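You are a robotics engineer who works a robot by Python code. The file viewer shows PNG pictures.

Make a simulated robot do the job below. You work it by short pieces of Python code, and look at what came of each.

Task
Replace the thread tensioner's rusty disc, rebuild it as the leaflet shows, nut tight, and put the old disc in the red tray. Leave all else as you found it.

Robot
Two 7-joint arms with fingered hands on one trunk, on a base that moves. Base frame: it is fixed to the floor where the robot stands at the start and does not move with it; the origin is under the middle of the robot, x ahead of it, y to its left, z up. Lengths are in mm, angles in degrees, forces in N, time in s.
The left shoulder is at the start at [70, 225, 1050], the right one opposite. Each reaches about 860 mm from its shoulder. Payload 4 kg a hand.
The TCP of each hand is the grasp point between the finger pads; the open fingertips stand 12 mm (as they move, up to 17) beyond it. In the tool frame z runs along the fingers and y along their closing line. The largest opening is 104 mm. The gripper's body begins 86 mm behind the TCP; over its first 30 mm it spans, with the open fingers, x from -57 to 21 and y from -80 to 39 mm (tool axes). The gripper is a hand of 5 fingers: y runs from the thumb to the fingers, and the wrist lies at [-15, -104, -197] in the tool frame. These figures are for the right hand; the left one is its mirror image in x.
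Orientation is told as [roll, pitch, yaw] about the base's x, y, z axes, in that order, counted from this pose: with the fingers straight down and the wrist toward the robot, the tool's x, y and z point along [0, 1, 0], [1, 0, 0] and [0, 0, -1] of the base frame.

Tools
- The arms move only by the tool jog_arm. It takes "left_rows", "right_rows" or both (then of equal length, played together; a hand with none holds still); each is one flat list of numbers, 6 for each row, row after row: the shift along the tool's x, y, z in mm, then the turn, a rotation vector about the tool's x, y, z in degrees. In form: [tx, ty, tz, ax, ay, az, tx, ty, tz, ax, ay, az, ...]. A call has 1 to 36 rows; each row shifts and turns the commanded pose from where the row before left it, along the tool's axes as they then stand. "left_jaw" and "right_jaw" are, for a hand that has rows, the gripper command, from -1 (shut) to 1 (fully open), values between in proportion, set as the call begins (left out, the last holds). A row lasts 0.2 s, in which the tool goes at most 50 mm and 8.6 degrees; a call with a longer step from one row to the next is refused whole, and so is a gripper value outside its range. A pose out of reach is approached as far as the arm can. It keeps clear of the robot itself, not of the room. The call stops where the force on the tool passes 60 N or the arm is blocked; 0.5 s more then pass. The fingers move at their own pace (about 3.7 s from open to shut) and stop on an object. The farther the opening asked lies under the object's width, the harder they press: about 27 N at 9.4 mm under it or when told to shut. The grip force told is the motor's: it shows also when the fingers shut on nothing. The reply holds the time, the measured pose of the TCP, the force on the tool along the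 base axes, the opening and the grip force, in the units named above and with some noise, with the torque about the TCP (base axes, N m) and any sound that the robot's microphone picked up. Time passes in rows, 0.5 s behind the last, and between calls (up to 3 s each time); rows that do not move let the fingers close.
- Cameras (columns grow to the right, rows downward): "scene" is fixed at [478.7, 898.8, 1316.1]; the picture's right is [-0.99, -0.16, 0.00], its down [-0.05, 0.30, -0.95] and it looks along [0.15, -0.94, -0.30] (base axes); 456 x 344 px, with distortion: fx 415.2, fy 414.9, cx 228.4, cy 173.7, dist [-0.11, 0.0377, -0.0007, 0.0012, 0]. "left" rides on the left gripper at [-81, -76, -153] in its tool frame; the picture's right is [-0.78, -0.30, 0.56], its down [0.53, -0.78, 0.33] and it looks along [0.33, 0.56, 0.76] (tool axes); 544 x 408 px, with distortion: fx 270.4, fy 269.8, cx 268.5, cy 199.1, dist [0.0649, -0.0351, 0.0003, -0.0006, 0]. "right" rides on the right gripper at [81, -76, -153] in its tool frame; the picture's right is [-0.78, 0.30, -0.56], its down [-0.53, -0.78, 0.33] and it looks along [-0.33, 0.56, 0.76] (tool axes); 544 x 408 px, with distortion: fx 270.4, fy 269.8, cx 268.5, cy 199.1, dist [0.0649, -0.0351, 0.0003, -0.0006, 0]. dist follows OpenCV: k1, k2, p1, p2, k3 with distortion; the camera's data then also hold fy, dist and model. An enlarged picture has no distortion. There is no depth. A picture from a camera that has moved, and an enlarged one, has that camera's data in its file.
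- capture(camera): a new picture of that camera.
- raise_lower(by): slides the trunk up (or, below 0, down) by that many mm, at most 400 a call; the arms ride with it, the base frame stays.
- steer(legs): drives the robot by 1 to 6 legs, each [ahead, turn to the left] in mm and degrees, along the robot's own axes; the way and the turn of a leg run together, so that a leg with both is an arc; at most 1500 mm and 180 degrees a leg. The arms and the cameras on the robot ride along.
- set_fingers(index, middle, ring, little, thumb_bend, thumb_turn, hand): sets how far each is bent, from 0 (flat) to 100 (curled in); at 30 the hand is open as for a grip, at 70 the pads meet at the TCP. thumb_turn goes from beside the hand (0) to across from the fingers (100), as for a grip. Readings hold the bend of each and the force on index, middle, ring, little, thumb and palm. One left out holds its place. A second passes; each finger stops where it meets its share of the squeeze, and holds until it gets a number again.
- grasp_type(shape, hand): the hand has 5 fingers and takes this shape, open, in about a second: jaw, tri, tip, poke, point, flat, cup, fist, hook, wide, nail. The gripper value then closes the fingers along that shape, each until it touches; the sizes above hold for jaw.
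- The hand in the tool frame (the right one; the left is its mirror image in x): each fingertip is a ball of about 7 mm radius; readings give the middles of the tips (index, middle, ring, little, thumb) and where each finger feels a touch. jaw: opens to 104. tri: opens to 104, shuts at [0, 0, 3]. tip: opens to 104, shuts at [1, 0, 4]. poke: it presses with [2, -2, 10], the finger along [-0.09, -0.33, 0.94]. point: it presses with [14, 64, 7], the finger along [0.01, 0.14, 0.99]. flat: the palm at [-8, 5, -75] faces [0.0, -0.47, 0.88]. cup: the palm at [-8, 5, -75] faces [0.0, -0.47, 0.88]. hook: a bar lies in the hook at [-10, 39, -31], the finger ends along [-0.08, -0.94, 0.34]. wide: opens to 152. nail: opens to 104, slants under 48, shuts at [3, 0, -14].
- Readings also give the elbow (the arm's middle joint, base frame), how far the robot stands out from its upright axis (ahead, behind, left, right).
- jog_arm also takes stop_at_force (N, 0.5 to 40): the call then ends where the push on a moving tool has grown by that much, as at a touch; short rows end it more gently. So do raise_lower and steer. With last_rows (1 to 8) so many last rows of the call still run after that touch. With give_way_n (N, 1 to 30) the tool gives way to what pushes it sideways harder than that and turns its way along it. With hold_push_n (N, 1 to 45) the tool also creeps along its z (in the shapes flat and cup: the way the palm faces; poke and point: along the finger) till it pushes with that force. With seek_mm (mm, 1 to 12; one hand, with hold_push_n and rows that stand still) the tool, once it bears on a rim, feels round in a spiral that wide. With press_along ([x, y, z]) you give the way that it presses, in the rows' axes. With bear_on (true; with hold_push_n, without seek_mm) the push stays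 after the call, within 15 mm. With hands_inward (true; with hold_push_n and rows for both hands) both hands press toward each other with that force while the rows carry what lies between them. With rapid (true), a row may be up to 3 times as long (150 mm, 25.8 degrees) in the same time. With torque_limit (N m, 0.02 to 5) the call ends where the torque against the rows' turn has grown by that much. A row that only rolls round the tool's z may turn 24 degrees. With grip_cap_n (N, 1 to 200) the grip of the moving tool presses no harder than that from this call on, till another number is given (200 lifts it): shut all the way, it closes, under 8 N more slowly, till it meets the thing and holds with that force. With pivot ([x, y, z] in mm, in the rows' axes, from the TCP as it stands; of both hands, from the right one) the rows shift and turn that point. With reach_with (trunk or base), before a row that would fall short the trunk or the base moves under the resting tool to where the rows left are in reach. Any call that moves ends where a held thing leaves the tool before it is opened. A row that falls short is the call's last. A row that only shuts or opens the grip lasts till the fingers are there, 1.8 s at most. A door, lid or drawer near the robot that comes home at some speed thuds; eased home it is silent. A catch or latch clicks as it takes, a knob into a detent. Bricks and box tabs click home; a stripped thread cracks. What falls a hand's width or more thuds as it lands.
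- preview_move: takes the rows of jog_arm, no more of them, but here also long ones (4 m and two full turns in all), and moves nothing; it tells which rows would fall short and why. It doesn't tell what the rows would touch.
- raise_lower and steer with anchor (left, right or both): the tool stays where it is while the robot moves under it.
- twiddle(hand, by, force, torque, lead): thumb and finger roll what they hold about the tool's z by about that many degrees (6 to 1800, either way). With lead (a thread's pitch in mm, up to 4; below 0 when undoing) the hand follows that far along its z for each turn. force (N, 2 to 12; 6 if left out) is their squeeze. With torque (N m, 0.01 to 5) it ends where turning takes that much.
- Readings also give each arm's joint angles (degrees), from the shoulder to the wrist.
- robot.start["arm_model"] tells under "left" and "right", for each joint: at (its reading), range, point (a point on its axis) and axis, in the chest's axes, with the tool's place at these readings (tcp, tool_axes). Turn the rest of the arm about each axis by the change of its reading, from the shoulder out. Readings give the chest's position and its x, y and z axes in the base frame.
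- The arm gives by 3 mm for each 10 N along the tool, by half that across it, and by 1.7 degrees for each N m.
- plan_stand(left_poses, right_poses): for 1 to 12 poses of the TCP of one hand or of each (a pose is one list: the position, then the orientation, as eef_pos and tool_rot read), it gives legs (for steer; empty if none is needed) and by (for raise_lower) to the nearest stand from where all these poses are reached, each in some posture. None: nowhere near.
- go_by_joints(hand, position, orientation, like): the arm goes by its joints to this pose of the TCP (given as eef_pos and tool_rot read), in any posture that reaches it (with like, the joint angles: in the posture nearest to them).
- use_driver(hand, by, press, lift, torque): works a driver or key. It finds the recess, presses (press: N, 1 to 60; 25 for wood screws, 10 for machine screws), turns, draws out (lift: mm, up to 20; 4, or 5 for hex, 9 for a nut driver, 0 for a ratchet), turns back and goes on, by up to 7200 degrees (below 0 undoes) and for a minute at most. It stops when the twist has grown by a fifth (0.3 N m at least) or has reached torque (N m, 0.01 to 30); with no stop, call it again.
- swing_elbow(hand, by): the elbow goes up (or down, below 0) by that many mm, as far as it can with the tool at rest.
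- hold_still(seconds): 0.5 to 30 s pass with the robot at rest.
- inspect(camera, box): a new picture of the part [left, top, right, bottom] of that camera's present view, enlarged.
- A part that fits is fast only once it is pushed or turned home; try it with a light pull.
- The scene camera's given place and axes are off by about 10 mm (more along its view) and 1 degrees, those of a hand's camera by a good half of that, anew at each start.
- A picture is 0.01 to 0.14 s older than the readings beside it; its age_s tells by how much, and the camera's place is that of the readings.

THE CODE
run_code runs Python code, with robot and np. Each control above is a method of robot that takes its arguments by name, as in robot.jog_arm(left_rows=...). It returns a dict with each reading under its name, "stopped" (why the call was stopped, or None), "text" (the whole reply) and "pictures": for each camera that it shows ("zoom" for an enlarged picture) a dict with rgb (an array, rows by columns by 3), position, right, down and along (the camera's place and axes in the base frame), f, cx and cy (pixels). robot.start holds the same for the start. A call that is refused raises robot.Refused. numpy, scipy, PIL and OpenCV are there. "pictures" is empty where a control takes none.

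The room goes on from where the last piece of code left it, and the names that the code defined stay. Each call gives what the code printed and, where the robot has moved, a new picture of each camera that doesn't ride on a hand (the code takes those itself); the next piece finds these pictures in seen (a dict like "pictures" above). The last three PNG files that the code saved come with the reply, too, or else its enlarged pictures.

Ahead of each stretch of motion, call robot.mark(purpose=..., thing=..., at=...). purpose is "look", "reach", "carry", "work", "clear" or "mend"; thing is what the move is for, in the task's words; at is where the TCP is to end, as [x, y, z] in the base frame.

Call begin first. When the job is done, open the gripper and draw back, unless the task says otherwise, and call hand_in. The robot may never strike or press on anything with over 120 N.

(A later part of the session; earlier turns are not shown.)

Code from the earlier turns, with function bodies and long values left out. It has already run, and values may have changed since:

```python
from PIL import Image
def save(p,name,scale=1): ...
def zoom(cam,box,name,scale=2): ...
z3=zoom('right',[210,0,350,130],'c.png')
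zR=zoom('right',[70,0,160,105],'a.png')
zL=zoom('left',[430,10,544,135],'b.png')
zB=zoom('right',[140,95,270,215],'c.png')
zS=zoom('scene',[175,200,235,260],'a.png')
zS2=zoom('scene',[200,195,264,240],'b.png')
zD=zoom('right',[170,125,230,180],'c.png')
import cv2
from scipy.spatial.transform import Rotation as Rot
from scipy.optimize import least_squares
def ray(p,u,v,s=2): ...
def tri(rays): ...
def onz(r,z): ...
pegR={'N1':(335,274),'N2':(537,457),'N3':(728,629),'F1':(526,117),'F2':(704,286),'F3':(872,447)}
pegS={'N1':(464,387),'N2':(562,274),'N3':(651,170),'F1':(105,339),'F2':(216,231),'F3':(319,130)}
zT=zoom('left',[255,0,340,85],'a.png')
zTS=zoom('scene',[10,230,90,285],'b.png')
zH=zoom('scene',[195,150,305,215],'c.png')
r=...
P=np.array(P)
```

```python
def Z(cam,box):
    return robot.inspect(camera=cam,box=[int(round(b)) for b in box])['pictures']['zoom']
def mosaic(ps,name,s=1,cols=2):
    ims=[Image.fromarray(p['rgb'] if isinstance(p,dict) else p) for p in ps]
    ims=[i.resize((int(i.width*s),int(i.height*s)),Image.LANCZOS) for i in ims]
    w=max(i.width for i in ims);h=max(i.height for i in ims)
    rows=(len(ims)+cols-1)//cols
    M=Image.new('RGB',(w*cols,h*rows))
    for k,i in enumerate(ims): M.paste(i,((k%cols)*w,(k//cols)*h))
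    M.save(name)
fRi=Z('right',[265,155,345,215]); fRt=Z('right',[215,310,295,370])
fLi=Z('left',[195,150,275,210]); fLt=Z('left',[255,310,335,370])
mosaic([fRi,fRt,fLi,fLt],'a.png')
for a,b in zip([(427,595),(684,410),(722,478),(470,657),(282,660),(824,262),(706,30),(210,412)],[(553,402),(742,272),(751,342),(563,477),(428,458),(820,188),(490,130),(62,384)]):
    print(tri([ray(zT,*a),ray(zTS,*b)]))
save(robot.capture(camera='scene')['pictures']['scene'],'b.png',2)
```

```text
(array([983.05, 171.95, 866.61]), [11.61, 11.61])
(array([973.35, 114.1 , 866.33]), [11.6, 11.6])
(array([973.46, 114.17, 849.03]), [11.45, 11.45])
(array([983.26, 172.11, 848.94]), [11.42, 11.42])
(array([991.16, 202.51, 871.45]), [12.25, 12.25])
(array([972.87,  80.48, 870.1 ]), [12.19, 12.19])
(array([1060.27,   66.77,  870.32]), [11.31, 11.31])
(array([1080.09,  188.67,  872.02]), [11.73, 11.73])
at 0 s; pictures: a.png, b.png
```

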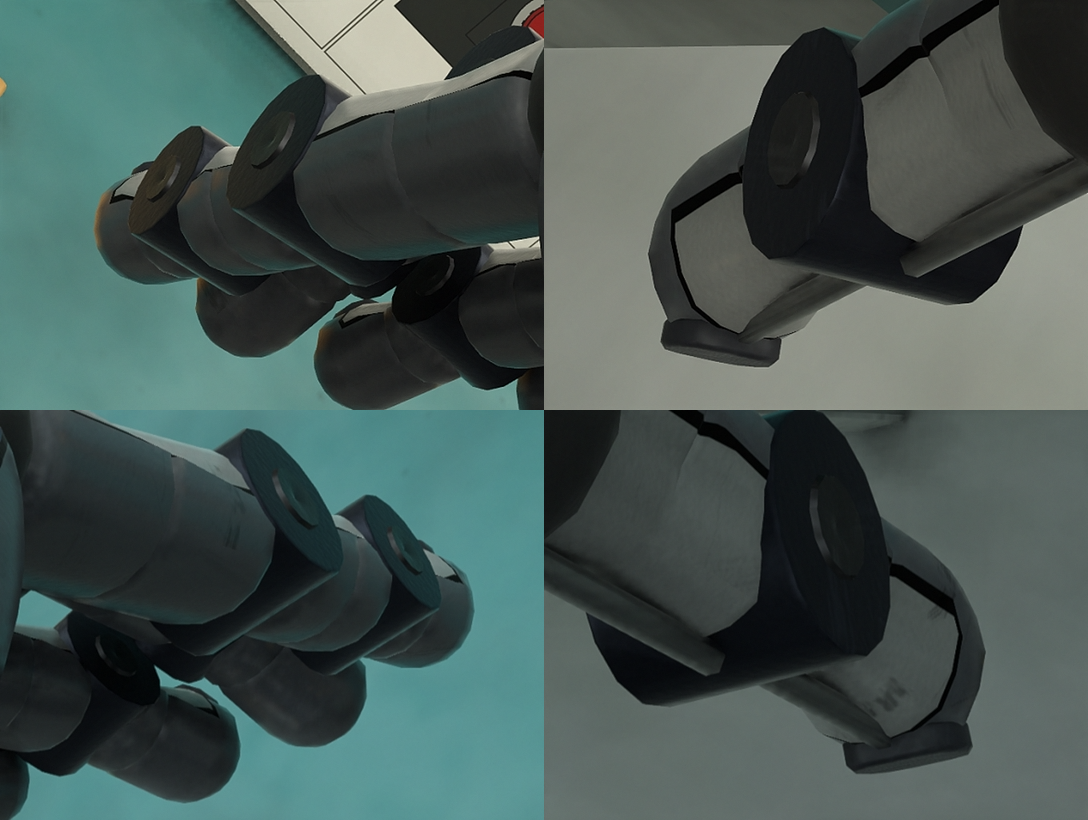

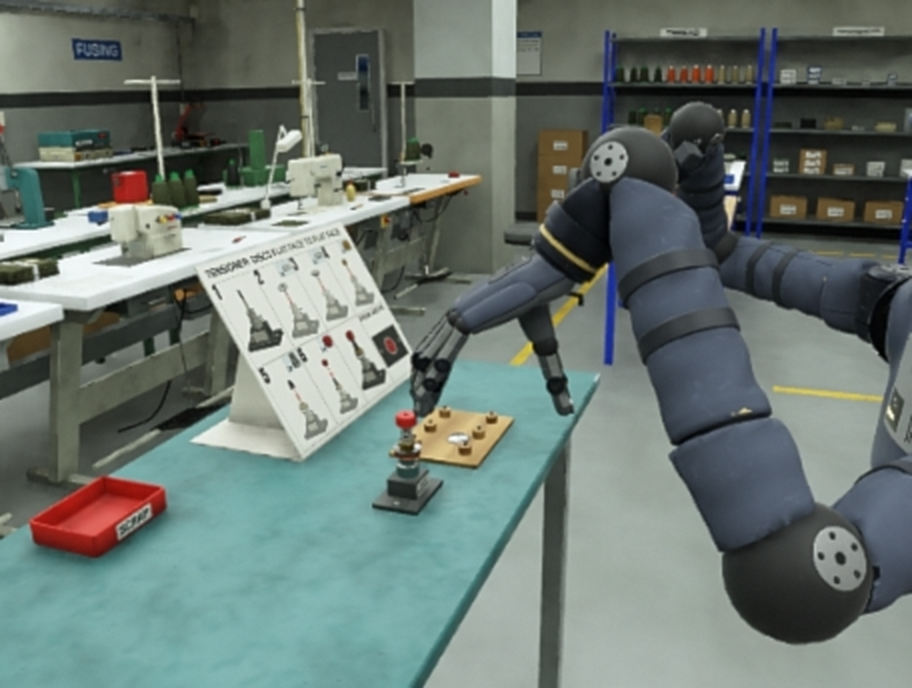

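```python
R0m=np.array([[0,1,0],[1,0,0],[0,0,-1.]]).T
def Rtool(rpy): return Rot.from_euler('xyz',rpy,degrees=True).as_matrix()@R0m
def rpy_of(R): return Rot.from_matrix(R@R0m.T).as_euler('xyz',degrees=True)
def camR(p):
    M=np.c_[p['right'],p['down'],p['along']]; U,_,Vt=np.linalg.svd(M); return U@Vt
def norm_xy(p,u,v,s):
    u=(u+0.5)/s-0.5; v=(v+0.5)/s-0.5
    if 'dist' in p:
        K=np.array([[p['f'],0,p['cx']],[0,p['fy'],p['cy']],[0,0,1]])
        return cv2.undistortPoints(np.array([[[u,v]]],float),K,np.array(p['dist']))[0,0]
    return np.array([(u-p['cx'])/p['f'],(v-p['cy'])/p['f']])
OBS=[]; PRI={}
def obs(cam,p,name,u,v,s=2,sig=1.0):
    OBS.append(dict(cam=cam,key=(cam,tuple(np.round(p['position'],1))),o=np.array(p['position'],float),R=camR(p),xy=norm_xy(p,u,v,s),name=name,w=p['f']/sig))
for n,uv in {'nut':(623,91),'s+':(381,388),'s-':(694,674),'lab1':(378,420),'lab2':(562,587),'lab3':(551,652),'lab4':(372,488),'wire':(668,497)}.items():
    if n!='wire': obs('right',zR,n,*uv)
for n,uv in {'nut':(689,123),'s+':(451,652),'s-':(884,449),'lab1':(595,622),'lab2':(859,501),'lab3':(845,564),'lab4':(594,680)}.items(): obs('left',zL,n,*uv)
for n,uv in {'nut':(434,81),'s+':(380,592),'lab1':(497,488),'lab2':(567,414),'lab3':(566,490),'lab4':(499,566)}.items(): obs('scene',zS,n,*uv)
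for k in pegR: obs('right',zB,k,*pegR[k]); obs('scene',zS2,k,*pegS[k])
obs('right',zB,'new',521,373); obs('scene',zS2,'new',418,353)
for i,(a,b) in enumerate(zip([(427,595),(684,410),(722,478),(470,657)],[(553,402),(742,272),(751,342),(563,477)])):
    obs('left',zT,'T%d'%i,*a); obs('scene',zTS,'T%d'%i,*b)
S0=robot.capture(camera='scene')['pictures']['scene']
obs('scene',S0,'leafL',303,460); obs('right',z3,'leafL',62,345,sig=2)
st=robot.start
tipsR=np.array([[5.8,58.6,2.8],[-11.2,58.5,4.1],[-28.1,59.7,-0.3],[-43,57,-19],[0.2,-58.9,1.8]])
for h,m in (('right',1),('left',-1)):
    Rt=Rtool(st[h+'_tool_rot']); 
    pc=(fRi if h=='right' else fLi)['position']; t=pc-Rt@np.array([81*m,-76,-153]); print(h,t,st[h+'_eef_pos'])
    for j in (0,1,2,4): PRI['%s_tip%d'%(h,j)]=(t+Rt@(tipsR[j]*[m,1,1]),0.6)
for j,uv in {0:(153,226),1:(252,302),2:(369,356)}.items(): obs('right',fRi,'right_tip%d'%j,*uv,s=1,sig=4)
obs('right',fRt,'right_tip4',191,258,s=1,sig=8)
for j,uv in {0:(416,200),1:(310,280),2:(186,336)}.items(): obs('left',fLi,'left_tip%d'%j,*uv,s=1,sig=4)
obs('left',fLt,'left_tip4',356,250,s=1,sig=8)
obs('scene',zH,'left_tip4',720,521,sig=1.5)
CAL={c:np.zeros(6) for c in ('scene','left','right')}; PTS={}; POSE={}
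def bundle(extra=None,verbose=True):
    names=sorted({o['name'] for o in OBS}); keys=sorted({o['key'] for o in OBS if o['cam']!='scene'})
    X0=[]
    for n in names:
        if n in PTS: X0.append(PTS[n]); continue
        if n in PRI: X0.append(PRI[n][0]); continue
        rs=[(o['o'],(lambda d:d/np.linalg.norm(d))(o['R']@np.r_[o['xy'],1])) for o in OBS if o['name']==n]
        X0.append(tri(rs)[0] if len(rs)>1 else rs[0][0]+300*rs[0][1])
    cams=['scene','left','right']
    x0=np.r_[np.concatenate([CAL[c] for c in cams]),np.zeros(6*len(keys)),np.ravel(X0)]
    def un(x):
        return {c:x[6*i:6*i+6] for i,c in enumerate(cams)},{k:x[18+6*i:24+6*i] for i,k in enumerate(keys)},dict(zip(names,x[18+6*len(keys):].reshape(-1,3)))
    def res(x):
        C,K,X=un(x); r=[]
        RC={c:Rot.from_rotvec(np.radians(C[c][3:])).as_matrix() for c in cams}
        RK={k:Rot.from_rotvec(np.radians(K[k][3:])).as_matrix() for k in keys}
        for o in OBS:
            c=C[o['cam']]; R=o['R']@RC[o['cam']]; t=o['o']+o['R']@c[:3]
            if o['key'] in K: t=t+K[o['key']][:3]; R=RK[o['key']]@R
            q=R.T@(X[o['name']]-t); r+=list((q[:2]/q[2]-o['xy'])*o['w'])
        for c in cams: r+=list(C[c]/(np.array([7,7,12,.7,.7,.7]) if c=='scene' else np.array([3.5,3.5,5,.4,.4,.4])))
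        for k in keys: r+=list(K[k]/np.array([.4,.4,.4,.05,.05,.05]))
        for n in PRI:
            if n in X: r+=list((X[n]-PRI[n][0])/PRI[n][1])
        zs=np.array([X[k][2] for k in pegR]); r+=list((zs-zs.mean())/0.1)
        for a,b in (('s+','s-'),('lab1','lab2'),('lab3','lab4'),('T0','T1'),('T2','T3')): r.append((X[a][2]-X[b][2])/0.1)
        if extra: r+=list(extra(X))
        return np.array(r)
    s=least_squares(res,x0,loss='soft_l1',f_scale=2)
    C,K,X=un(s.x); CAL.update(C); PTS.update(X); POSE.update(K)
    if verbose:
        cov=np.linalg.pinv(s.jac.T@s.jac); sd=un(np.sqrt(np.diag(cov)))
        for c in cams: print(c,C[c],sd[0][c])
        for n in names:
            if 'tip' not in n: print(n,X[n],sd[2][n])
        e=res(s.x)[:2*len(OBS)].reshape(-1,2); print('rms',np.sqrt((e**2).mean()),[(o['cam'],o['name'],ee.round(1)) for o,ee in zip(OBS,e) if np.abs(ee).max()>2])
bundle()
```

```text
right [ 456.93 -235.6  1078.97] [457.3, -237.0, 1078.2]
left [ 561.4   241.03 1065.06] [561.8, 240.6, 1066.4]
scene [ -2.36  -3.51 -18.03   0.33  -0.71   0.4 ] [2.57 2.35 5.78 0.16 0.17 0.2 ]
left [-3.06  2.82  6.3  -0.01  0.47 -0.28] [1.01 1.05 1.38 0.24 0.23 0.17]
right [-2.2  -2.77 -3.48  0.15 -0.47  0.01] [1.09 1.2  1.49 0.26 0.24 0.13]
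F1 [ 721.96 -134.79  864.9 ] [2.09 1.22 2.06]
F2 [ 711.54 -193.62  864.9 ] [2.12 1.37 2.06]
F3 [ 700.85 -252.73  864.91] [2.17 1.58 2.07]
N1 [ 648.11 -121.56  864.91] [1.69 1.04 2.05]
N2 [ 637.48 -180.51  864.91] [1.74 1.17 2.06]
N3 [ 627.01 -239.71  864.91] [1.79 1.38 2.06]
T0 [1001.94  173.99  862.75] [3.78 1.73 2.45]
T1 [992.47 114.78 862.75] [3.69 1.63 2.45]
T2 [992.65 114.68 844.9 ] [3.73 1.67 2.53]
T3 [1001.99  174.11  844.89] [3.81 1.77 2.53]
lab1 [684.29  24.3  867.04] [1.69 1.   1.84]
lab2 [677.   -15.05 867.03] [1.68 1.03 1.84]
lab3 [677.42 -15.22 848.78] [1.73 1.06 1.95]
lab4 [684.37  24.4  848.81] [1.74 1.02 1.95]
leafL [868.29 -76.12 841.87] [3.8  1.85 3.23]
new [ 665.05 -167.88  851.32] [1.87 1.23 2.13]
nut [700.71   1.02 949.94] [1.57 0.97 1.47]
s+ [706.98  37.04 847.85] [1.85 1.06 2.  ]
s- [694.07 -34.37 847.83] [1.87 1.12 2.  ]
rms 0.3882587293238236 []
at 0 s; pictures: none, as the robot has not moved
```

```python
def campose(cam,p):
    R=camR(p); c=CAL[cam]; t=np.array(p['position'])+R@c[:3]; R=R@Rot.from_rotvec(np.radians(c[3:])).as_matrix()
    k=(cam,tuple(np.round(p['position'],1)))
    if k in POSE: t=t+POSE[k][:3]; R=Rot.from_rotvec(np.radians(POSE[k][3:])).as_matrix()@R
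    return t,R
def cray(cam,p,u,v,s=2):
    t,R=campose(cam,p); d=R@np.r_[norm_xy(p,u,v,s),1]; return t,d/np.linalg.norm(d)
def proj(cam,p,X,s=2):
    t,R=campose(cam,p); q=(np.atleast_2d(X)-t)@R
    if 'dist' in p:
        K=np.array([[p['f'],0,p['cx']],[0,p['fy'],p['cy']],[0,0,1]])
        uv=cv2.projectPoints(q,np.zeros(3),np.zeros(3),K,np.array(p['dist']))[0][:,0]
    else: uv=q[:,:2]/q[:,2:]*p['f']+[p['cx'],p['cy']]
    return (uv+0.5)*s-0.5
def circ(c,r,n=72):
    a=np.linspace(0,2*np.pi,n,endpoint=False); return np.array(c)+np.c_[r*np.cos(a),r*np.sin(a),0*a]
def overlay(cam,p,circles,name=None,s=2,pts=()):
    im=cv2.resize(p['rgb'],None,fx=s,fy=s,interpolation=cv2.INTER_CUBIC)
    cols=[(255,255,0),(0,255,255),(255,0,255),(0,255,0),(255,255,255),(80,80,255)]
    for i,(c,r) in enumerate(circles):
        for u,v in proj(cam,p,circ(c,r),s): cv2.circle(im,(int(round(u*16)),int(round(v*16))),12,cols[i%6],-1,cv2.LINE_AA,4)
    for X in pts:
        u,v=proj(cam,p,X,s)[0]; cv2.drawMarker(im,(int(round(u)),int(round(v))),(255,128,0),cv2.MARKER_CROSS,14,1)
    if name: Image.fromarray(im).save(name)
    return im
def ZA(cam,X,half):
    p=robot.capture(camera=cam)['pictures'][cam]; u,v=proj(cam,p,X,1)[0]
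    H,W=p['rgb'].shape[:2]; hw=half; hh=half*0.75
    u=np.clip(u,hw,W-hw); v=np.clip(v,hh,H-hh)
    return Z(cam,[u-hw,v-hh,u+hw,v+hh])
AX=PTS['nut'][:2].copy()
zS3=ZA('scene',[*AX,920],24)
zR3=ZA('right',[*AX,925],44)
model=[(950,3.5),(948.5,15),(936.5,15),(915,11.5),(909,18),(901,18),(886,15),(869,15)]
cs=[([*AX,z],r) for z,r in model]
overlay('scene',zS3,cs,'a.png',s=3); overlay('right',zR3,cs,'b.png',s=2.5)
n=PTS['new']; 
overlay('right',zD,[(n,3.6),([n[0],n[1],847],18)]+[([*PTS[k][:2],z],r) for k in ('N1','N2','F2') for z,r in ((858,10),(858,2.5),(846,10))],'c.png');
```

```text
at 0 s; pictures: a.png, b.png, c.png
```

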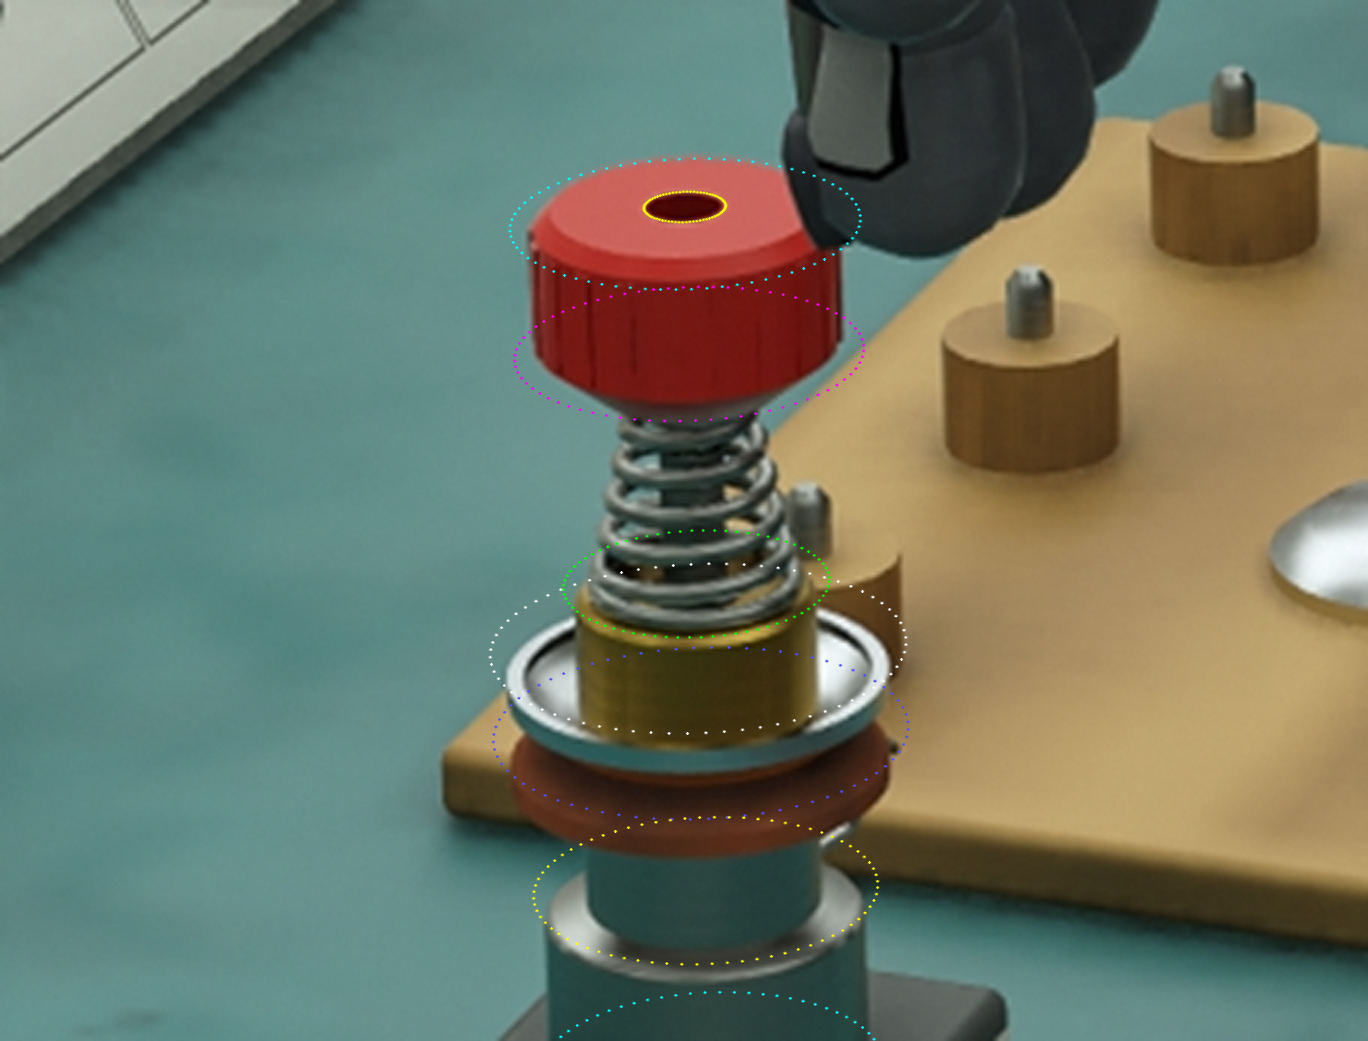

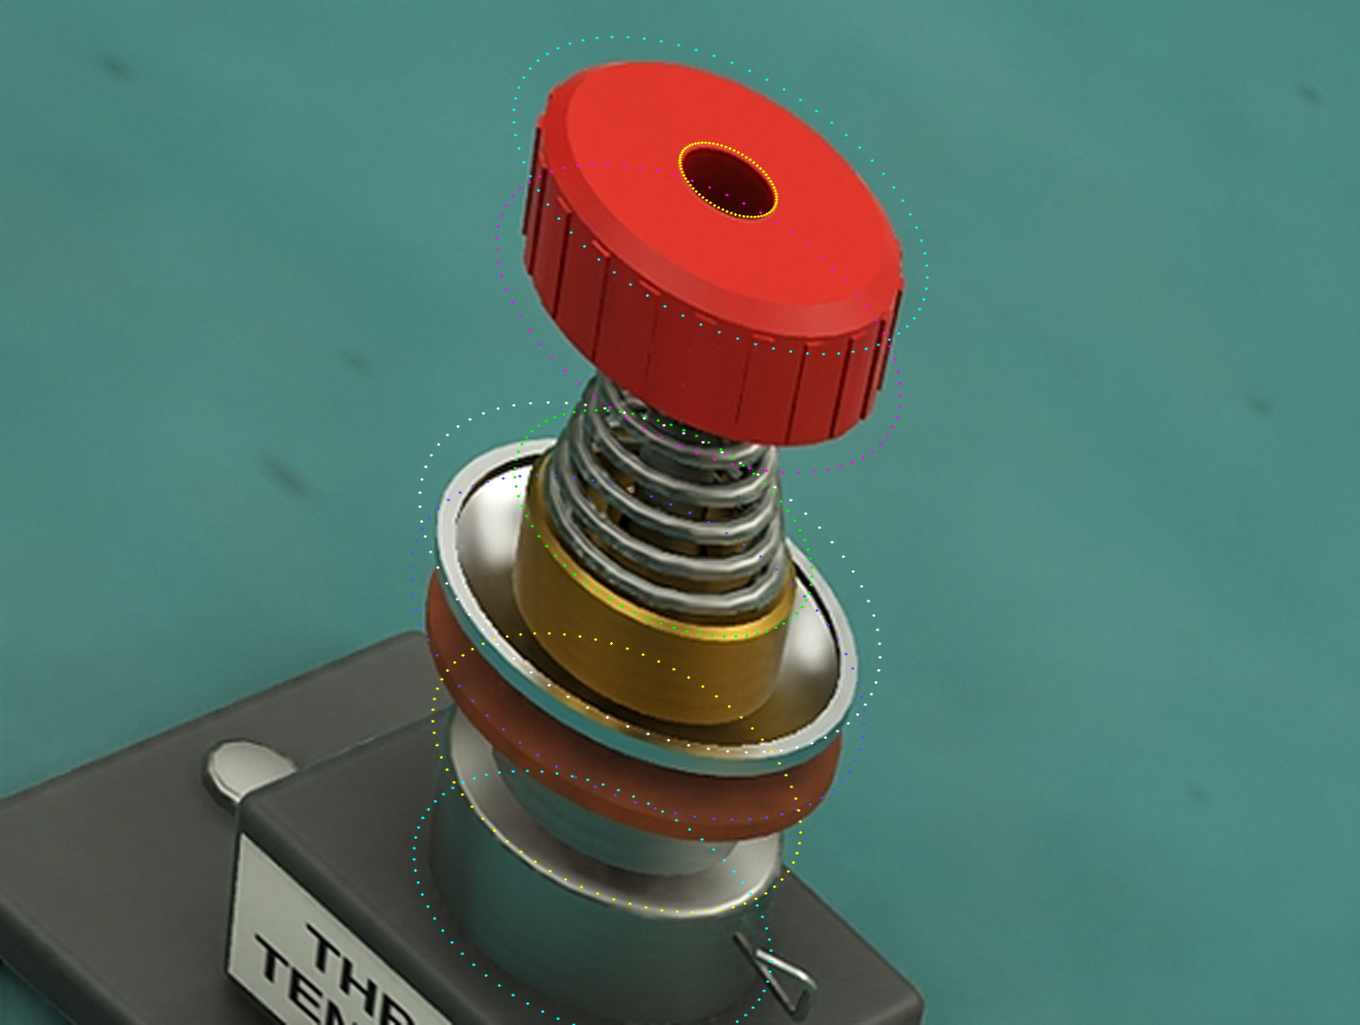

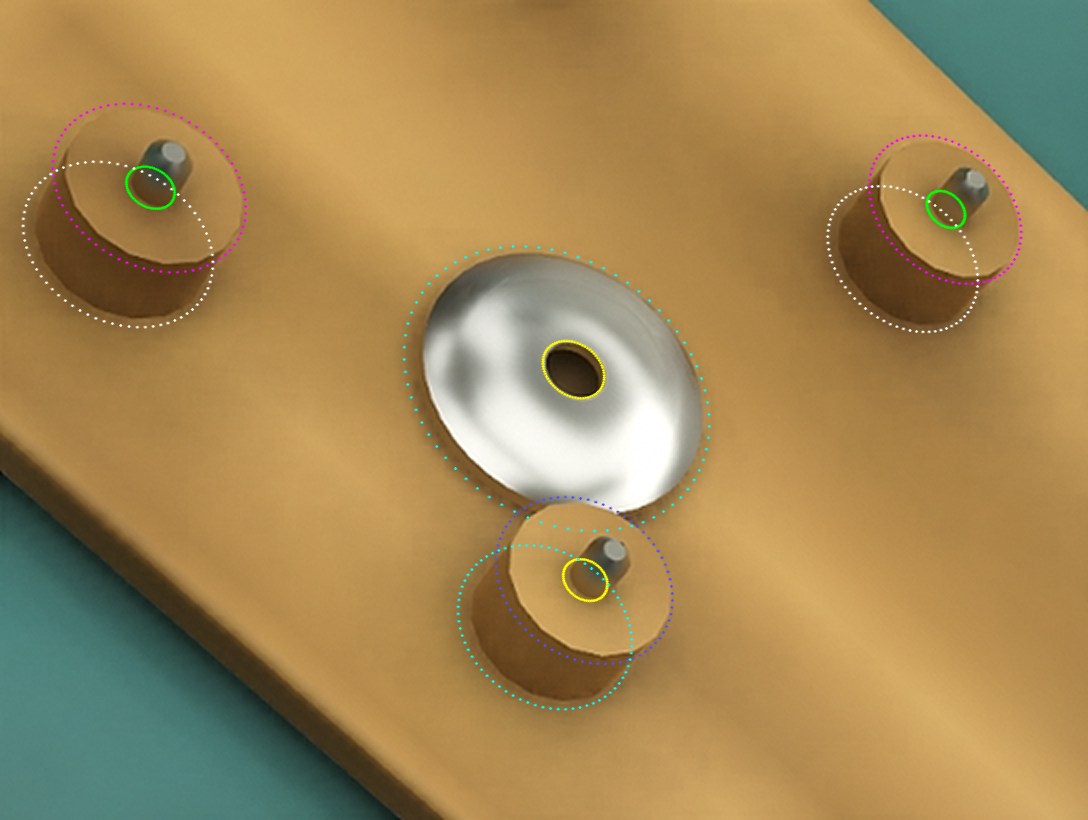

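```python
model=[(950,3.4),(948.3,13.2),(937.5,13.2),(914,10.5),(906.6,16.5),(897,16.5),(884,14),(932,6)]
cs=[([*AX,z],r) for z,r in model]
overlay('scene',zS3,cs,'a.png',s=3); overlay('right',zR3,cs,'b.png',s=2.5)
print(robot.plan_stand(left_poses=[[701,1,900,0,0,0],[701,1,980,0,0,0],[1030,135,860,0,0,0],[1030,135,920,0,0,0]],right_poses=[[701,1,900,0,0,0],[701,1,980,0,0,0],[648,-121,865,0,0,0],[637,-180,865,0,0,0],[665,-168,850,0,0,80]]))
print(robot.plan_stand(left_poses=[[701,1,900,0,0,0],[701,1,980,0,0,0],[1035,135,860,0,-25,0],[1020,135,920,0,-25,0]],right_poses=[[701,1,900,0,0,0],[701,1,980,0,0,0],[648,-121,865,0,0,0],[637,-180,865,0,0,0],[665,-168,850,0,0,80]]))
AM=robot.start['arm_model']
def fk(h,q):
    m=AM[h]; R=np.eye(3); t=np.zeros(3); pts=[]
    for i in range(7):
        p=np.array(m['point'][i]); pts.append(R@p+t)
        Ri=Rot.from_rotvec(np.array(m['axis'][i])*np.radians(q[i]-m['at'][i])).as_matrix()
        t=t+R@(p-Ri@p); R=R@Ri
    return R@np.array(m['tcp'])+t, R@np.array(m['tool_axes']).T, np.array(pts)
def ik(h,pos,rpy,chest,q0=None):
    m=AM[h]; rg=np.array(m['range']); q0=np.clip(m['at'] if q0 is None else q0,rg[:,0]+1,rg[:,1]-1); Rt=Rtool(rpy)
    def f(q):
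        p,R,_=fk(h,q); return np.r_[p+chest-pos,np.degrees(Rot.from_matrix(R@Rt.T).as_rotvec())*5,0.5*((q-rg.mean(1))/(np.ptp(rg,axis=1)/2))**3]
    s=least_squares(f,q0,bounds=(rg[:,0],rg[:,1])); return s.x,round(float(np.linalg.norm(s.fun[:6])),1),fk(h,s.x)[2][3]+chest
for ch in ([0,0,1050],[200,0,1050],[200,0,1130]):
    print(ch)
    for h,p,r in [('right',[701,1,980],[0,0,0]),('right',[701,1,980],[0,0,30]),('right',[648,-121,930],[0,0,0]),('right',[648,-121,930],[0,0,30]),('right',[665,-168,850],[0,0,80]),('right',[701,1,970],[0,0,80]),('left',[701,1,970],[0,0,0]),('left',[1035,135,860],[0,-25,0])]:
        print(' ',h,p,r,*ik(h,np.array(p),r,np.array(ch)))
```

```text
{'stopped': None, 'text': 'legs: [[300.0, 0.0], [0.0, -15.0]]\nby: 100.0', 'legs': [[300.0, 0.0], [0.0, -15.0]], 'by': 100.0, 'pictures': {}}
{'stopped': None, 'text': 'legs: [[225.0, 0.0], [0.0, -15.0]]\nby: 0.0', 'legs': [[225.0, 0.0], [0.0, -15.0]], 'by': 0.0, 'pictures': {}}
[0, 0, 1050]
  right [701, 1, 980] [0, 0, 0] [101.92   6.25 -86.69  57.01  68.53 -77.06  52.51] 0.0 [ 392.68 -241.06 1119.49]
  right [701, 1, 980] [0, 0, 30] [ 97.26  10.21 -77.57  55.37  78.14 -69.67  16.16] 0.0 [ 394.89 -264.29 1095.93]
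  right [648, -121, 930] [0, 0, 0] [ 97.94  31.86 -88.11  88.03  65.37 -76.04  58.82] 0.0 [ 357.77 -382.23 1091.  ]
  right [648, -121, 930] [0, 0, 30] [ 90.3   35.21 -76.79  83.93  76.87 -68.25  19.54] 0.0 [ 350.67 -399.36 1056.18]
  right [665, -168, 850] [0, 0, 80] [ 79.52  27.63 -65.24  51.51 102.01 -80.25 -59.89] 0.0 [ 367.15 -361.95 1003.68]
  right [701, 1, 970] [0, 0, 80] [ 97.9   -8.4  -41.07   7.19  76.65 -86.18 -63.57] 6.9 [ 389.21 -163.78 1109.71]
  left [701, 1, 970] [0, 0, 0] [100.84   6.92 -86.66  58.2   67.55 -76.64  53.17] 0.0 [ 393.7   244.94 1113.32]
  left [1035, 135, 860] [0, -25, 0] [ 81.17  -3.21 -38.79   7.16  15.46 -18.07  24.64] 142.6 [ 397.09  194.02 1015.04]
[200, 0, 1050]
  right [701, 1, 980] [0, 0, 0] [118.27  20.2  -97.67 107.9   78.84 -82.47  88.99] 0.0 [ 549.85 -320.39 1197.73]
  right [701, 1, 980] [0, 0, 30] [107.11  28.7  -86.59 109.08  78.49 -73.24  54.7 ] 0.0 [ 555.27 -366.   1139.28]
  right [648, -121, 930] [0, 0, 0] [112.41  44.74 -97.19 131.86  70.54 -84.16  88.79] 0.0 [ 500.39 -443.21 1142.5 ]
  right [648, -121, 930] [0, 0, 30] [ 97.87  54.06 -82.37 129.91  75.15 -72.56  49.46] 0.0 [ 477.22 -480.57 1081.5 ]
  right [665, -168, 850] [0, 0, 80] [ 69.96  58.04 -65.41 111.21 101.52 -68.48 -31.62] 0.0 [ 451.31 -495.36  992.79]
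  right [701, 1, 970] [0, 0, 80] [ 92.51  29.06 -72.7   95.61 102.02 -72.   -12.42] 0.0 [ 567.03 -368.59 1069.16]
  left [701, 1, 970] [0, 0, 0] [117.11  20.58 -98.03 108.84  77.43 -82.25  89.75] 0.0 [ 552.27  322.48 1191.58]
  left [1035, 135, 860] [0, -25, 0] [ 74.27  15.27 -64.85  51.15  25.1  -45.38  46.3 ] 0.0 [583.12 294.5  970.68]
[200, 0, 1130]
  right [701, 1, 980] [0, 0, 0] [ 107.91   20.12 -100.18  111.89   66.89  -81.77   95.07] 0.0 [ 572.19 -320.08 1224.16]
  right [701, 1, 980] [0, 0, 30] [ 95.81  29.45 -87.87 113.09  65.76 -71.45  58.36] 0.0 [ 565.41 -369.86 1160.96]
  right [648, -121, 930] [0, 0, 0] [ 97.01  44.89 -98.11 133.91  54.23 -84.61  92.32] 0.0 [ 516.08 -443.9  1157.56]
  right [648, -121, 930] [0, 0, 30] [ 81.01  54.54 -80.56 131.91  59.7  -70.13  50.59] 0.0 [ 475.31 -482.37 1100.93]
  right [665, -168, 850] [0, 0, 80] [ 56.63  56.39 -62.72 109.25  93.74 -63.51 -36.36] 0.0 [ 439.8  -490.03 1029.17]
  right [701, 1, 970] [0, 0, 80] [ 82.5   30.35 -73.66  99.05  93.73 -67.25 -13.46] 0.0 [ 562.53 -375.19 1097.3 ]
  left [701, 1, 970] [0, 0, 0] [ 106.36   20.47 -100.35  112.38   65.19  -81.85   95.47] 0.0 [ 574.06  322.   1215.69]
  left [1035, 135, 860] [0, -25, 0] [ 68.03  12.56 -65.13  44.61  18.02 -37.08  50.74] 0.0 [ 575.32  279.1  1015.93]
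at 0 s; pictures: scene, a.png, b.png
```

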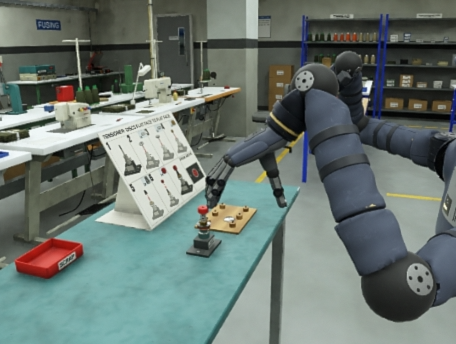

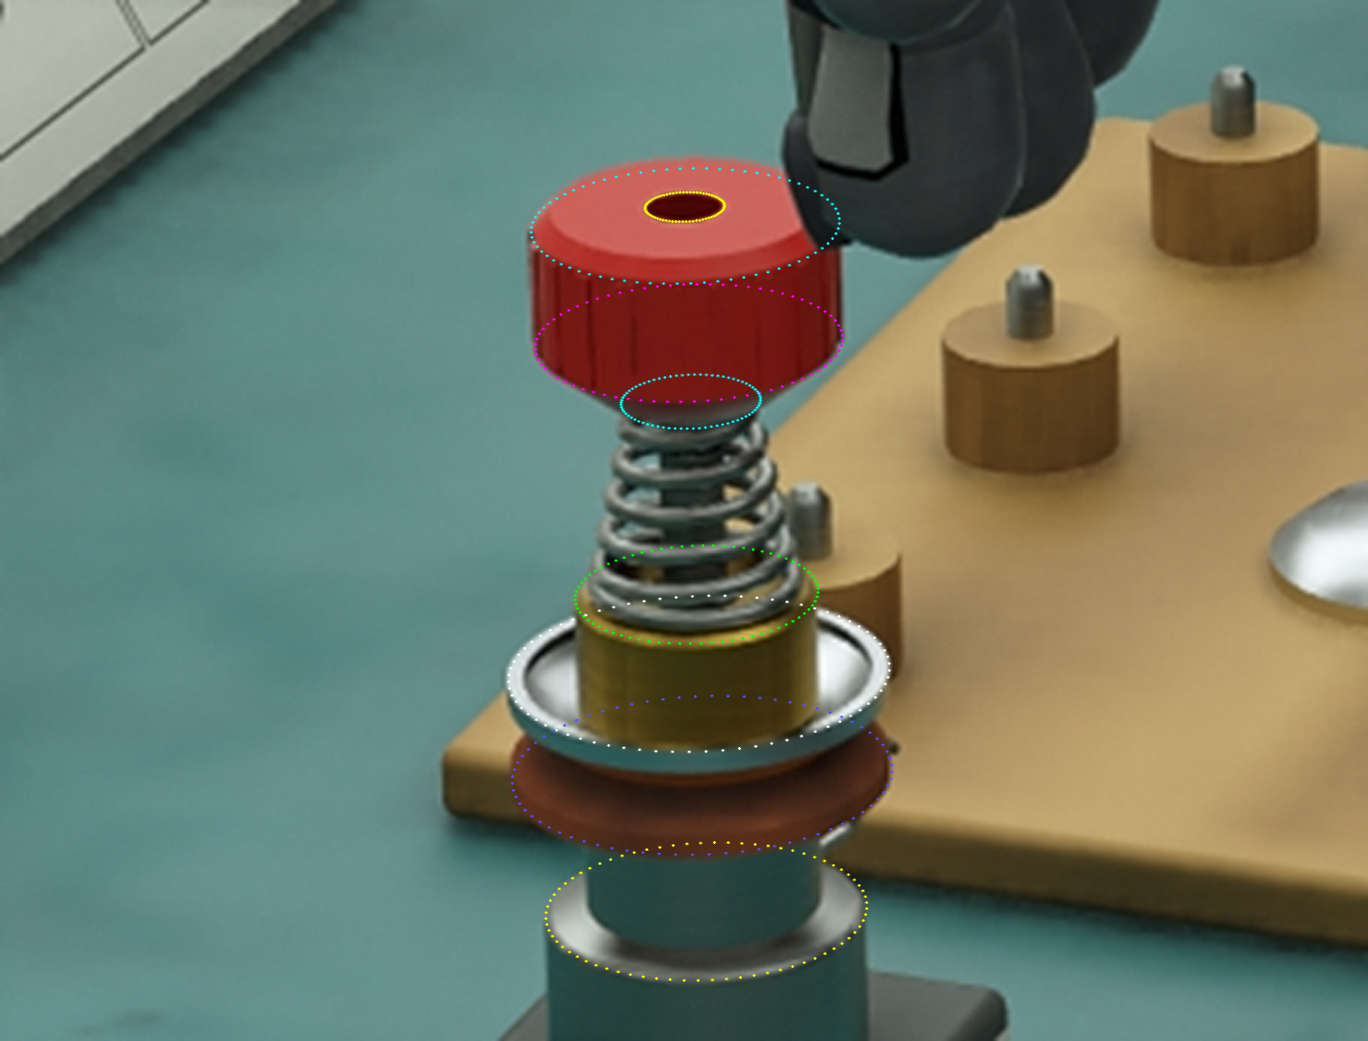

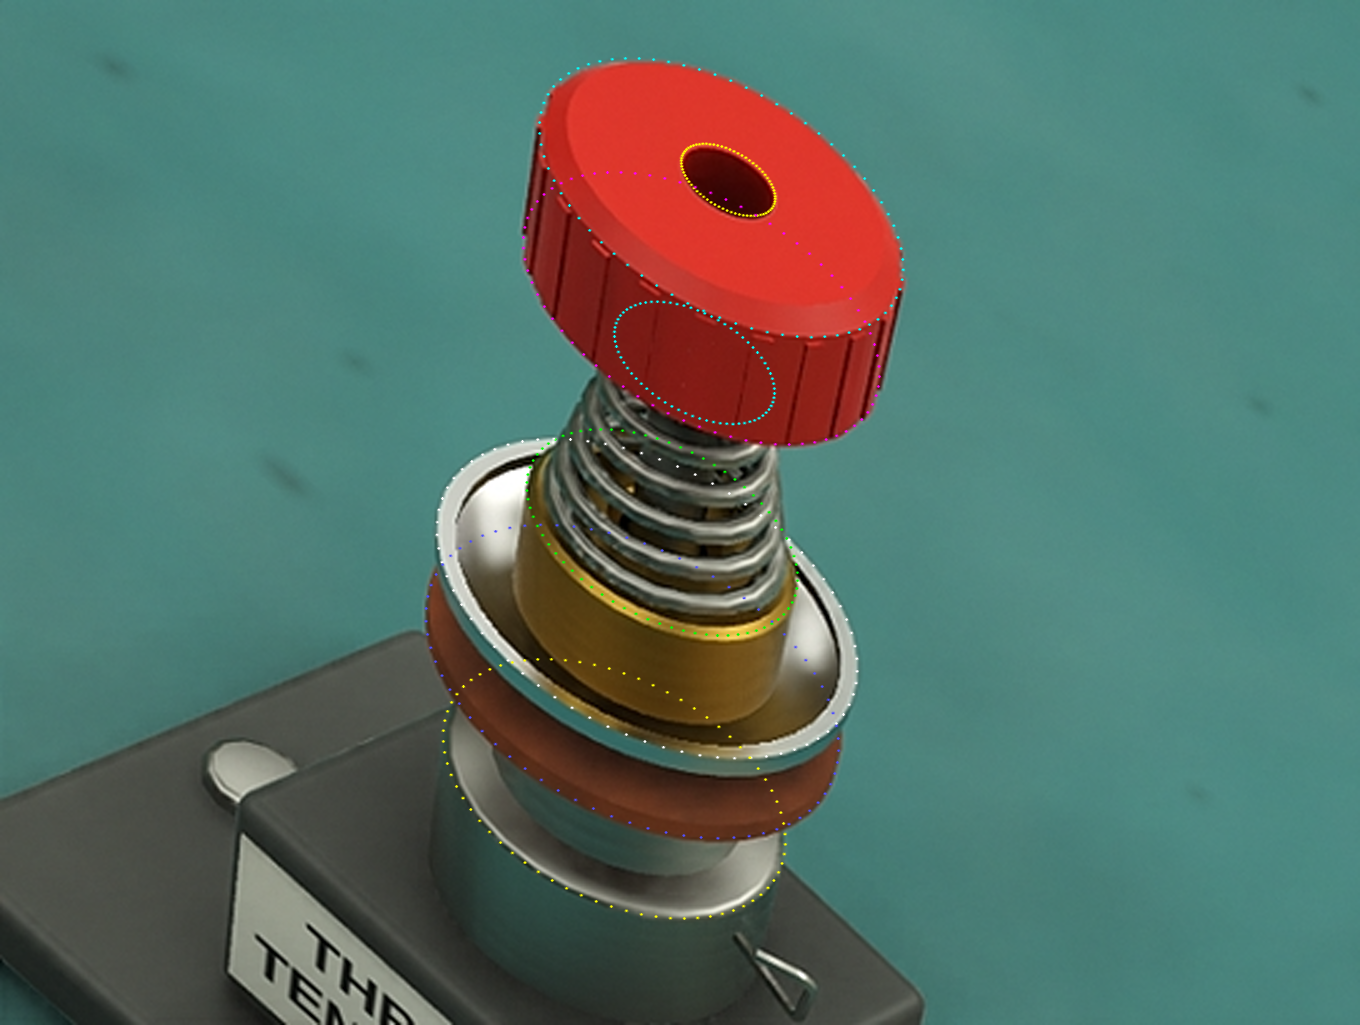

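```python
from scipy.spatial.transform import Slerp
CMD={'right':[np.array([456.7,-236.3,1079.0]),Rtool([0,0,0])],'left':[np.array([561.6,240.7,1066.0]),Rtool([0,0,0])]}
LOG=[]
def jawv(mm): return float(np.clip(mm/52-1,-1,1))
def show(r,h='right'):
    LOG.append(r)
    print('stopped:',r['stopped'],'t',r.get('time_s'))
    for k in r:
        if k.startswith(h) and not any(s in k for s in ('elbow','shape')): print(' ',k,r[k])
        elif not k.startswith(('left','right')) and k not in ('stopped','text','time_s','pictures','trunk travel left (down, up)','robot x, y, heading','stands out','chest position','chest axes'): print(' ',k,r[k])
    print('  cmd',CMD[h][0],rpy_of(CMD[h][1]))
def path(p0,wps,rad=25):
    P=[np.array(p0,float)]+[np.array(w,float) for w in wps]; out=[P[0]]
    for i in range(1,len(P)-1):
        a,b,c=P[i-1],P[i],P[i+1]; la,lc=np.linalg.norm(a-b),np.linalg.norm(c-b)
        ri=rad[i-1] if np.ndim(rad) else rad
        s=b+(a-b)/la*min(ri,la*(1 if i==1 else .5)); e=b+(c-b)/lc*min(ri,lc*(1 if i==len(P)-2 else .5))
        for t in np.linspace(0,1,12): out.append((1-t)**2*s+2*t*(1-t)*b+t*t*e)
    out.append(P[-1]); return np.array(out)
def plan(h,wps,rpy=None,step=30,n=None,rad=25,rot_span=(0,1),ease=True):
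    p0,Ra=CMD[h]; Rb=Ra if rpy is None else Rtool(rpy)
    if np.ndim(wps)==1: wps=[wps]
    Pt=path(p0,wps,rad); s=np.r_[0,np.cumsum(np.linalg.norm(np.diff(Pt,axis=0),axis=1))]+np.arange(len(Pt))*1e-9
    rv=Rot.from_matrix(Ra.T@Rb).as_rotvec(); ang=np.degrees(np.linalg.norm(rv)); k=1.5 if ease else 1
    if n is None: n=int(max(1,np.ceil(k*s[-1]/step),np.ceil(k*ang/8/(rot_span[1]-rot_span[0]))))
    t=np.arange(1,n+1)/n; u=t*t*(3-2*t) if ease else t
    rows=[]; p,R=p0,Ra
    for ui in u:
        pn=np.array([np.interp(ui*s[-1],s,Pt[:,j]) for j in range(3)])
        w=np.clip((ui-rot_span[0])/(rot_span[1]-rot_span[0]),0,1); Rn=Ra@Rot.from_rotvec(rv*w).as_matrix()
        rows+=list(R.T@(pn-p))+list(np.degrees(Rot.from_matrix(R.T@Rn).as_rotvec())); p,R=pn,Rn
    return [float(x) for x in rows],p,R
def sync(h,r,rot=False):
    CMD[h][0]=np.array(r[h+'_eef_pos'],float)
    if rot: CMD[h][1]=Rtool(r[h+'_tool_rot'])
def go(h,wps,rpy=None,jaw=None,step=30,n=None,rad=25,rot_span=(0,1),ease=True,pre=0,post=0,**kw):
    rows,p,R=plan(h,wps,rpy,step,n,rad,rot_span,ease); rows=[0.]*6*pre+rows+[0.]*6*post
    a={h+'_rows':rows}
    if jaw is not None: a[h+'_jaw']=jawv(jaw)
    r=robot.jog_arm(**a,**kw); CMD[h]=[p,R]
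    if r['stopped']: sync(h,r)
    show(r,h); return r
YAW=14
print(robot.preview_move(right_rows=plan('right',[[690,-10,1000],[700.7,1,972]],[0,0,YAW],step=45)[0])['text'])
robot.mark(purpose='reach',thing='nut',at=[700.7,1,947])
r=robot.grasp_type(shape='tip',hand='right'); show(r)
r=go('right',[[690,-10,1000],[700.7,1,972]],[0,0,YAW],jaw=40,step=45)
print(r['pictures'].keys())
c1=robot.capture(camera='right')['pictures']['right']; save(c1,'a.png',2)
s1=ZA('scene',[*AX,950],38); save(s1,'b.png',2)
```

```text
every row is in reach
right fingertips at the last pose, as now bent (base frame): [[755.0, 21.0, 970.0], [760.0, 4.0, 969.0], [764.0, -12.0, 973.0], [766.0, -27.0, 992.0], [643.0, -13.0, 971.0]]
stopped: None t 0.9
  right_eef_pos [457.3, -237.0, 1078.2]
  right_tool_rot [0.0, 0.1, -0.1]
  right_contact_force [0.5, 0.6, -0.8]
  right_moment [-0.02, -0.03, 0.01]
  right_finger_gap 103.3
  right_gripper_force 0.0
  right_bend [31.0, 90.0, 92.0, 92.0, 30.0, 97.0]
  right_finger forces [0.0, 0.0, 0.0, 0.0, 0.1, 0.0]
  right_fingertips [[-0.3, 58.1, 2.5], [-8.8, -3.2, -41.5], [-24.6, -7.8, -50.0], [-36.3, -9.3, -54.6], [0.5, -58.2, 2.4]]
  right_joint angles [91.1, 51.0, -42.9, 118.3, 77.8, -115.2, 55.5]
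  cmd [ 456.7 -236.3 1079. ] [0. 0. 0.]
stopped: None t 3.9
  right_eef_pos [701.6, 0.3, 971.9]
  right_tool_rot [-0.2, -0.2, 13.7]
  right_contact_force [0.4, -0.4, 0.1]
  right_moment [0.02, -0.01, 0.0]
  right_finger_gap 39.6
  right_gripper_force 0.0
  right_bend [54.0, 93.0, 95.0, 96.0, 55.0, 100.0]
  right_finger forces [0.0, 0.0, 0.0, 0.0, 0.0, 0.0]
  right_fingertips [[-0.1, 26.3, 3.9], [-8.7, -3.8, -46.8], [-25.0, -6.7, -55.1], [-35.3, -8.6, -62.0], [0.2, -27.9, 3.7]]
  right_joint angles [94.6, 8.6, -73.7, 59.1, 63.2, -76.7, 35.9]
  right joints allow a turn about the tool's z of [60.0, -60.0]
  cmd [700.7   1.  972. ] [ 0.  0. 14.]
dict_keys([])
at 4 s; pictures: scene, a.png, b.png
```

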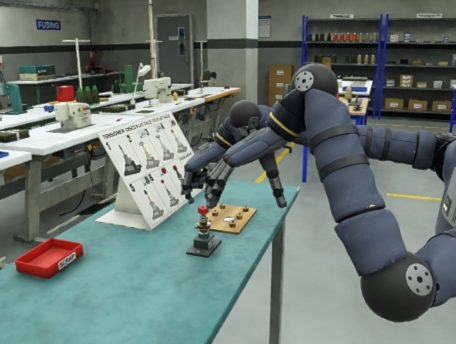

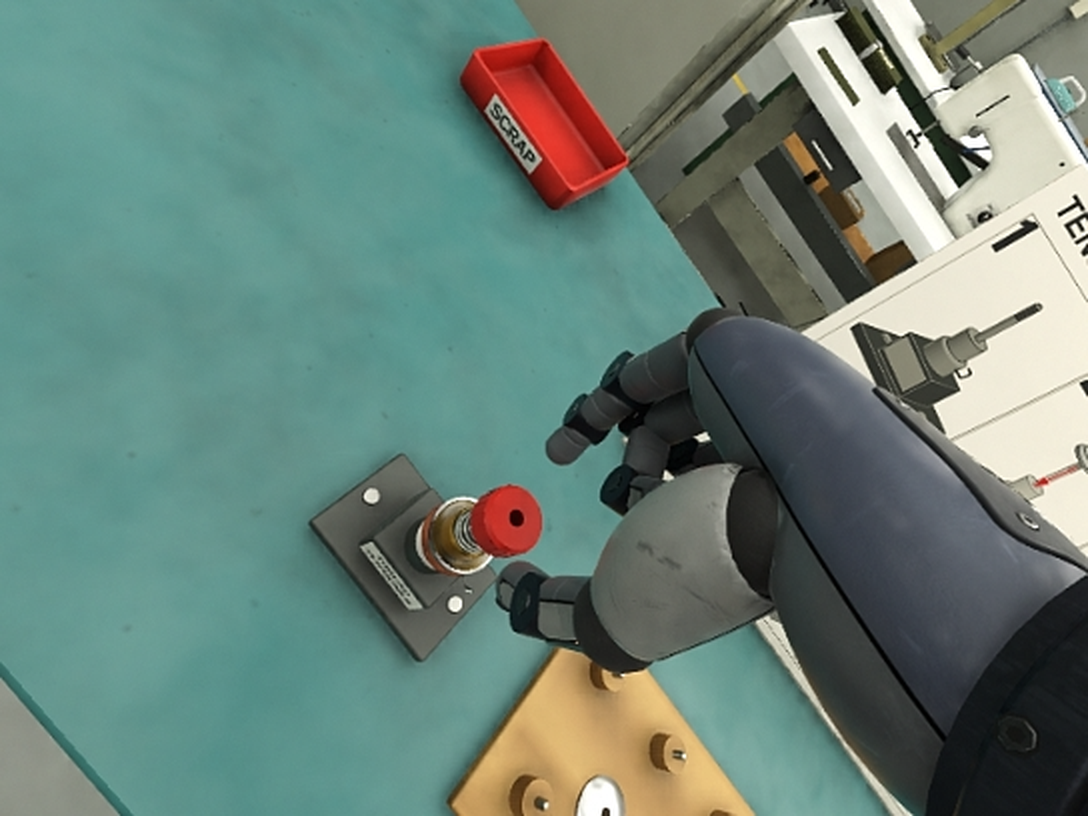

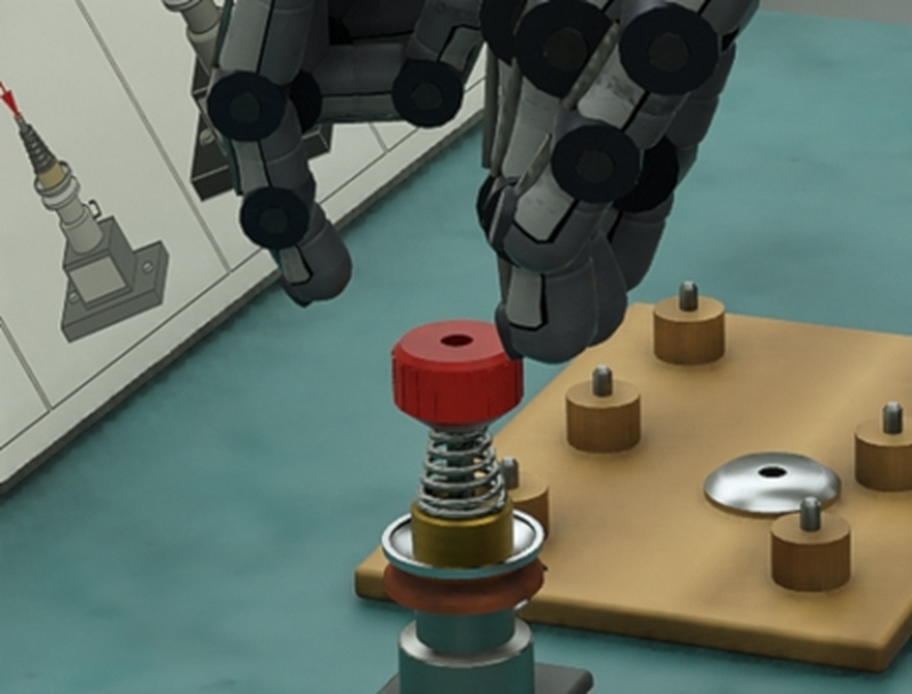

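```python
z1a=Z('right',[150,200,310,335]); save(z1a,'a.png',2.5)
z1b=Z('right',[235,315,365,408]); z1c=Z('right',[220,25,310,105]); z1d=Z('right',[415,130,535,220]); z1e=Z('right',[240,200,320,260])
mosaic([z1b,z1c,z1d,z1e],'b.png')
for n in ('nut','s+','s-','lab1','lab2','lab3','lab4'): print(n,proj('right',z1a,PTS[n],2.5))
for n in ('N1','F1','F2'): print(n,proj('right',z1b,PTS[n],1))
for n in ('T0','T1','T2','T3'): print(n,proj('right',z1c,PTS[n],1)+[544,0])
def tcp_from_cam(p,h='right'):
    m=1 if h=='right' else -1
    return np.array(p['position'])-CMD[h][1]@np.array([81*m,-76,-153])
print(tcp_from_cam(c1),tcp_from_cam(z1a))
```

```text
nut [[871.44 441.27]]
s+ [[316.65 356.38]]
s- [[640.71 776.61]]
lab1 [[318.62 531.93]]
lab2 [[516.37 788.67]]
lab3 [[465.02 792.62]]
lab4 [[273.87 550.28]]
N1 [[148.93 378.86]]
F1 [[312.69 108.27]]
F2 [[439.97 276.61]]
T0 [[723.52 105.38]]
T1 [[844.19 273.26]]
T2 [[812.62 311.82]]
T3 [[694.59 149.21]]
[701.44  -0.91 970.4 ] [701.44  -0.91 970.4 ]
at 4 s; pictures: a.png, b.png
```

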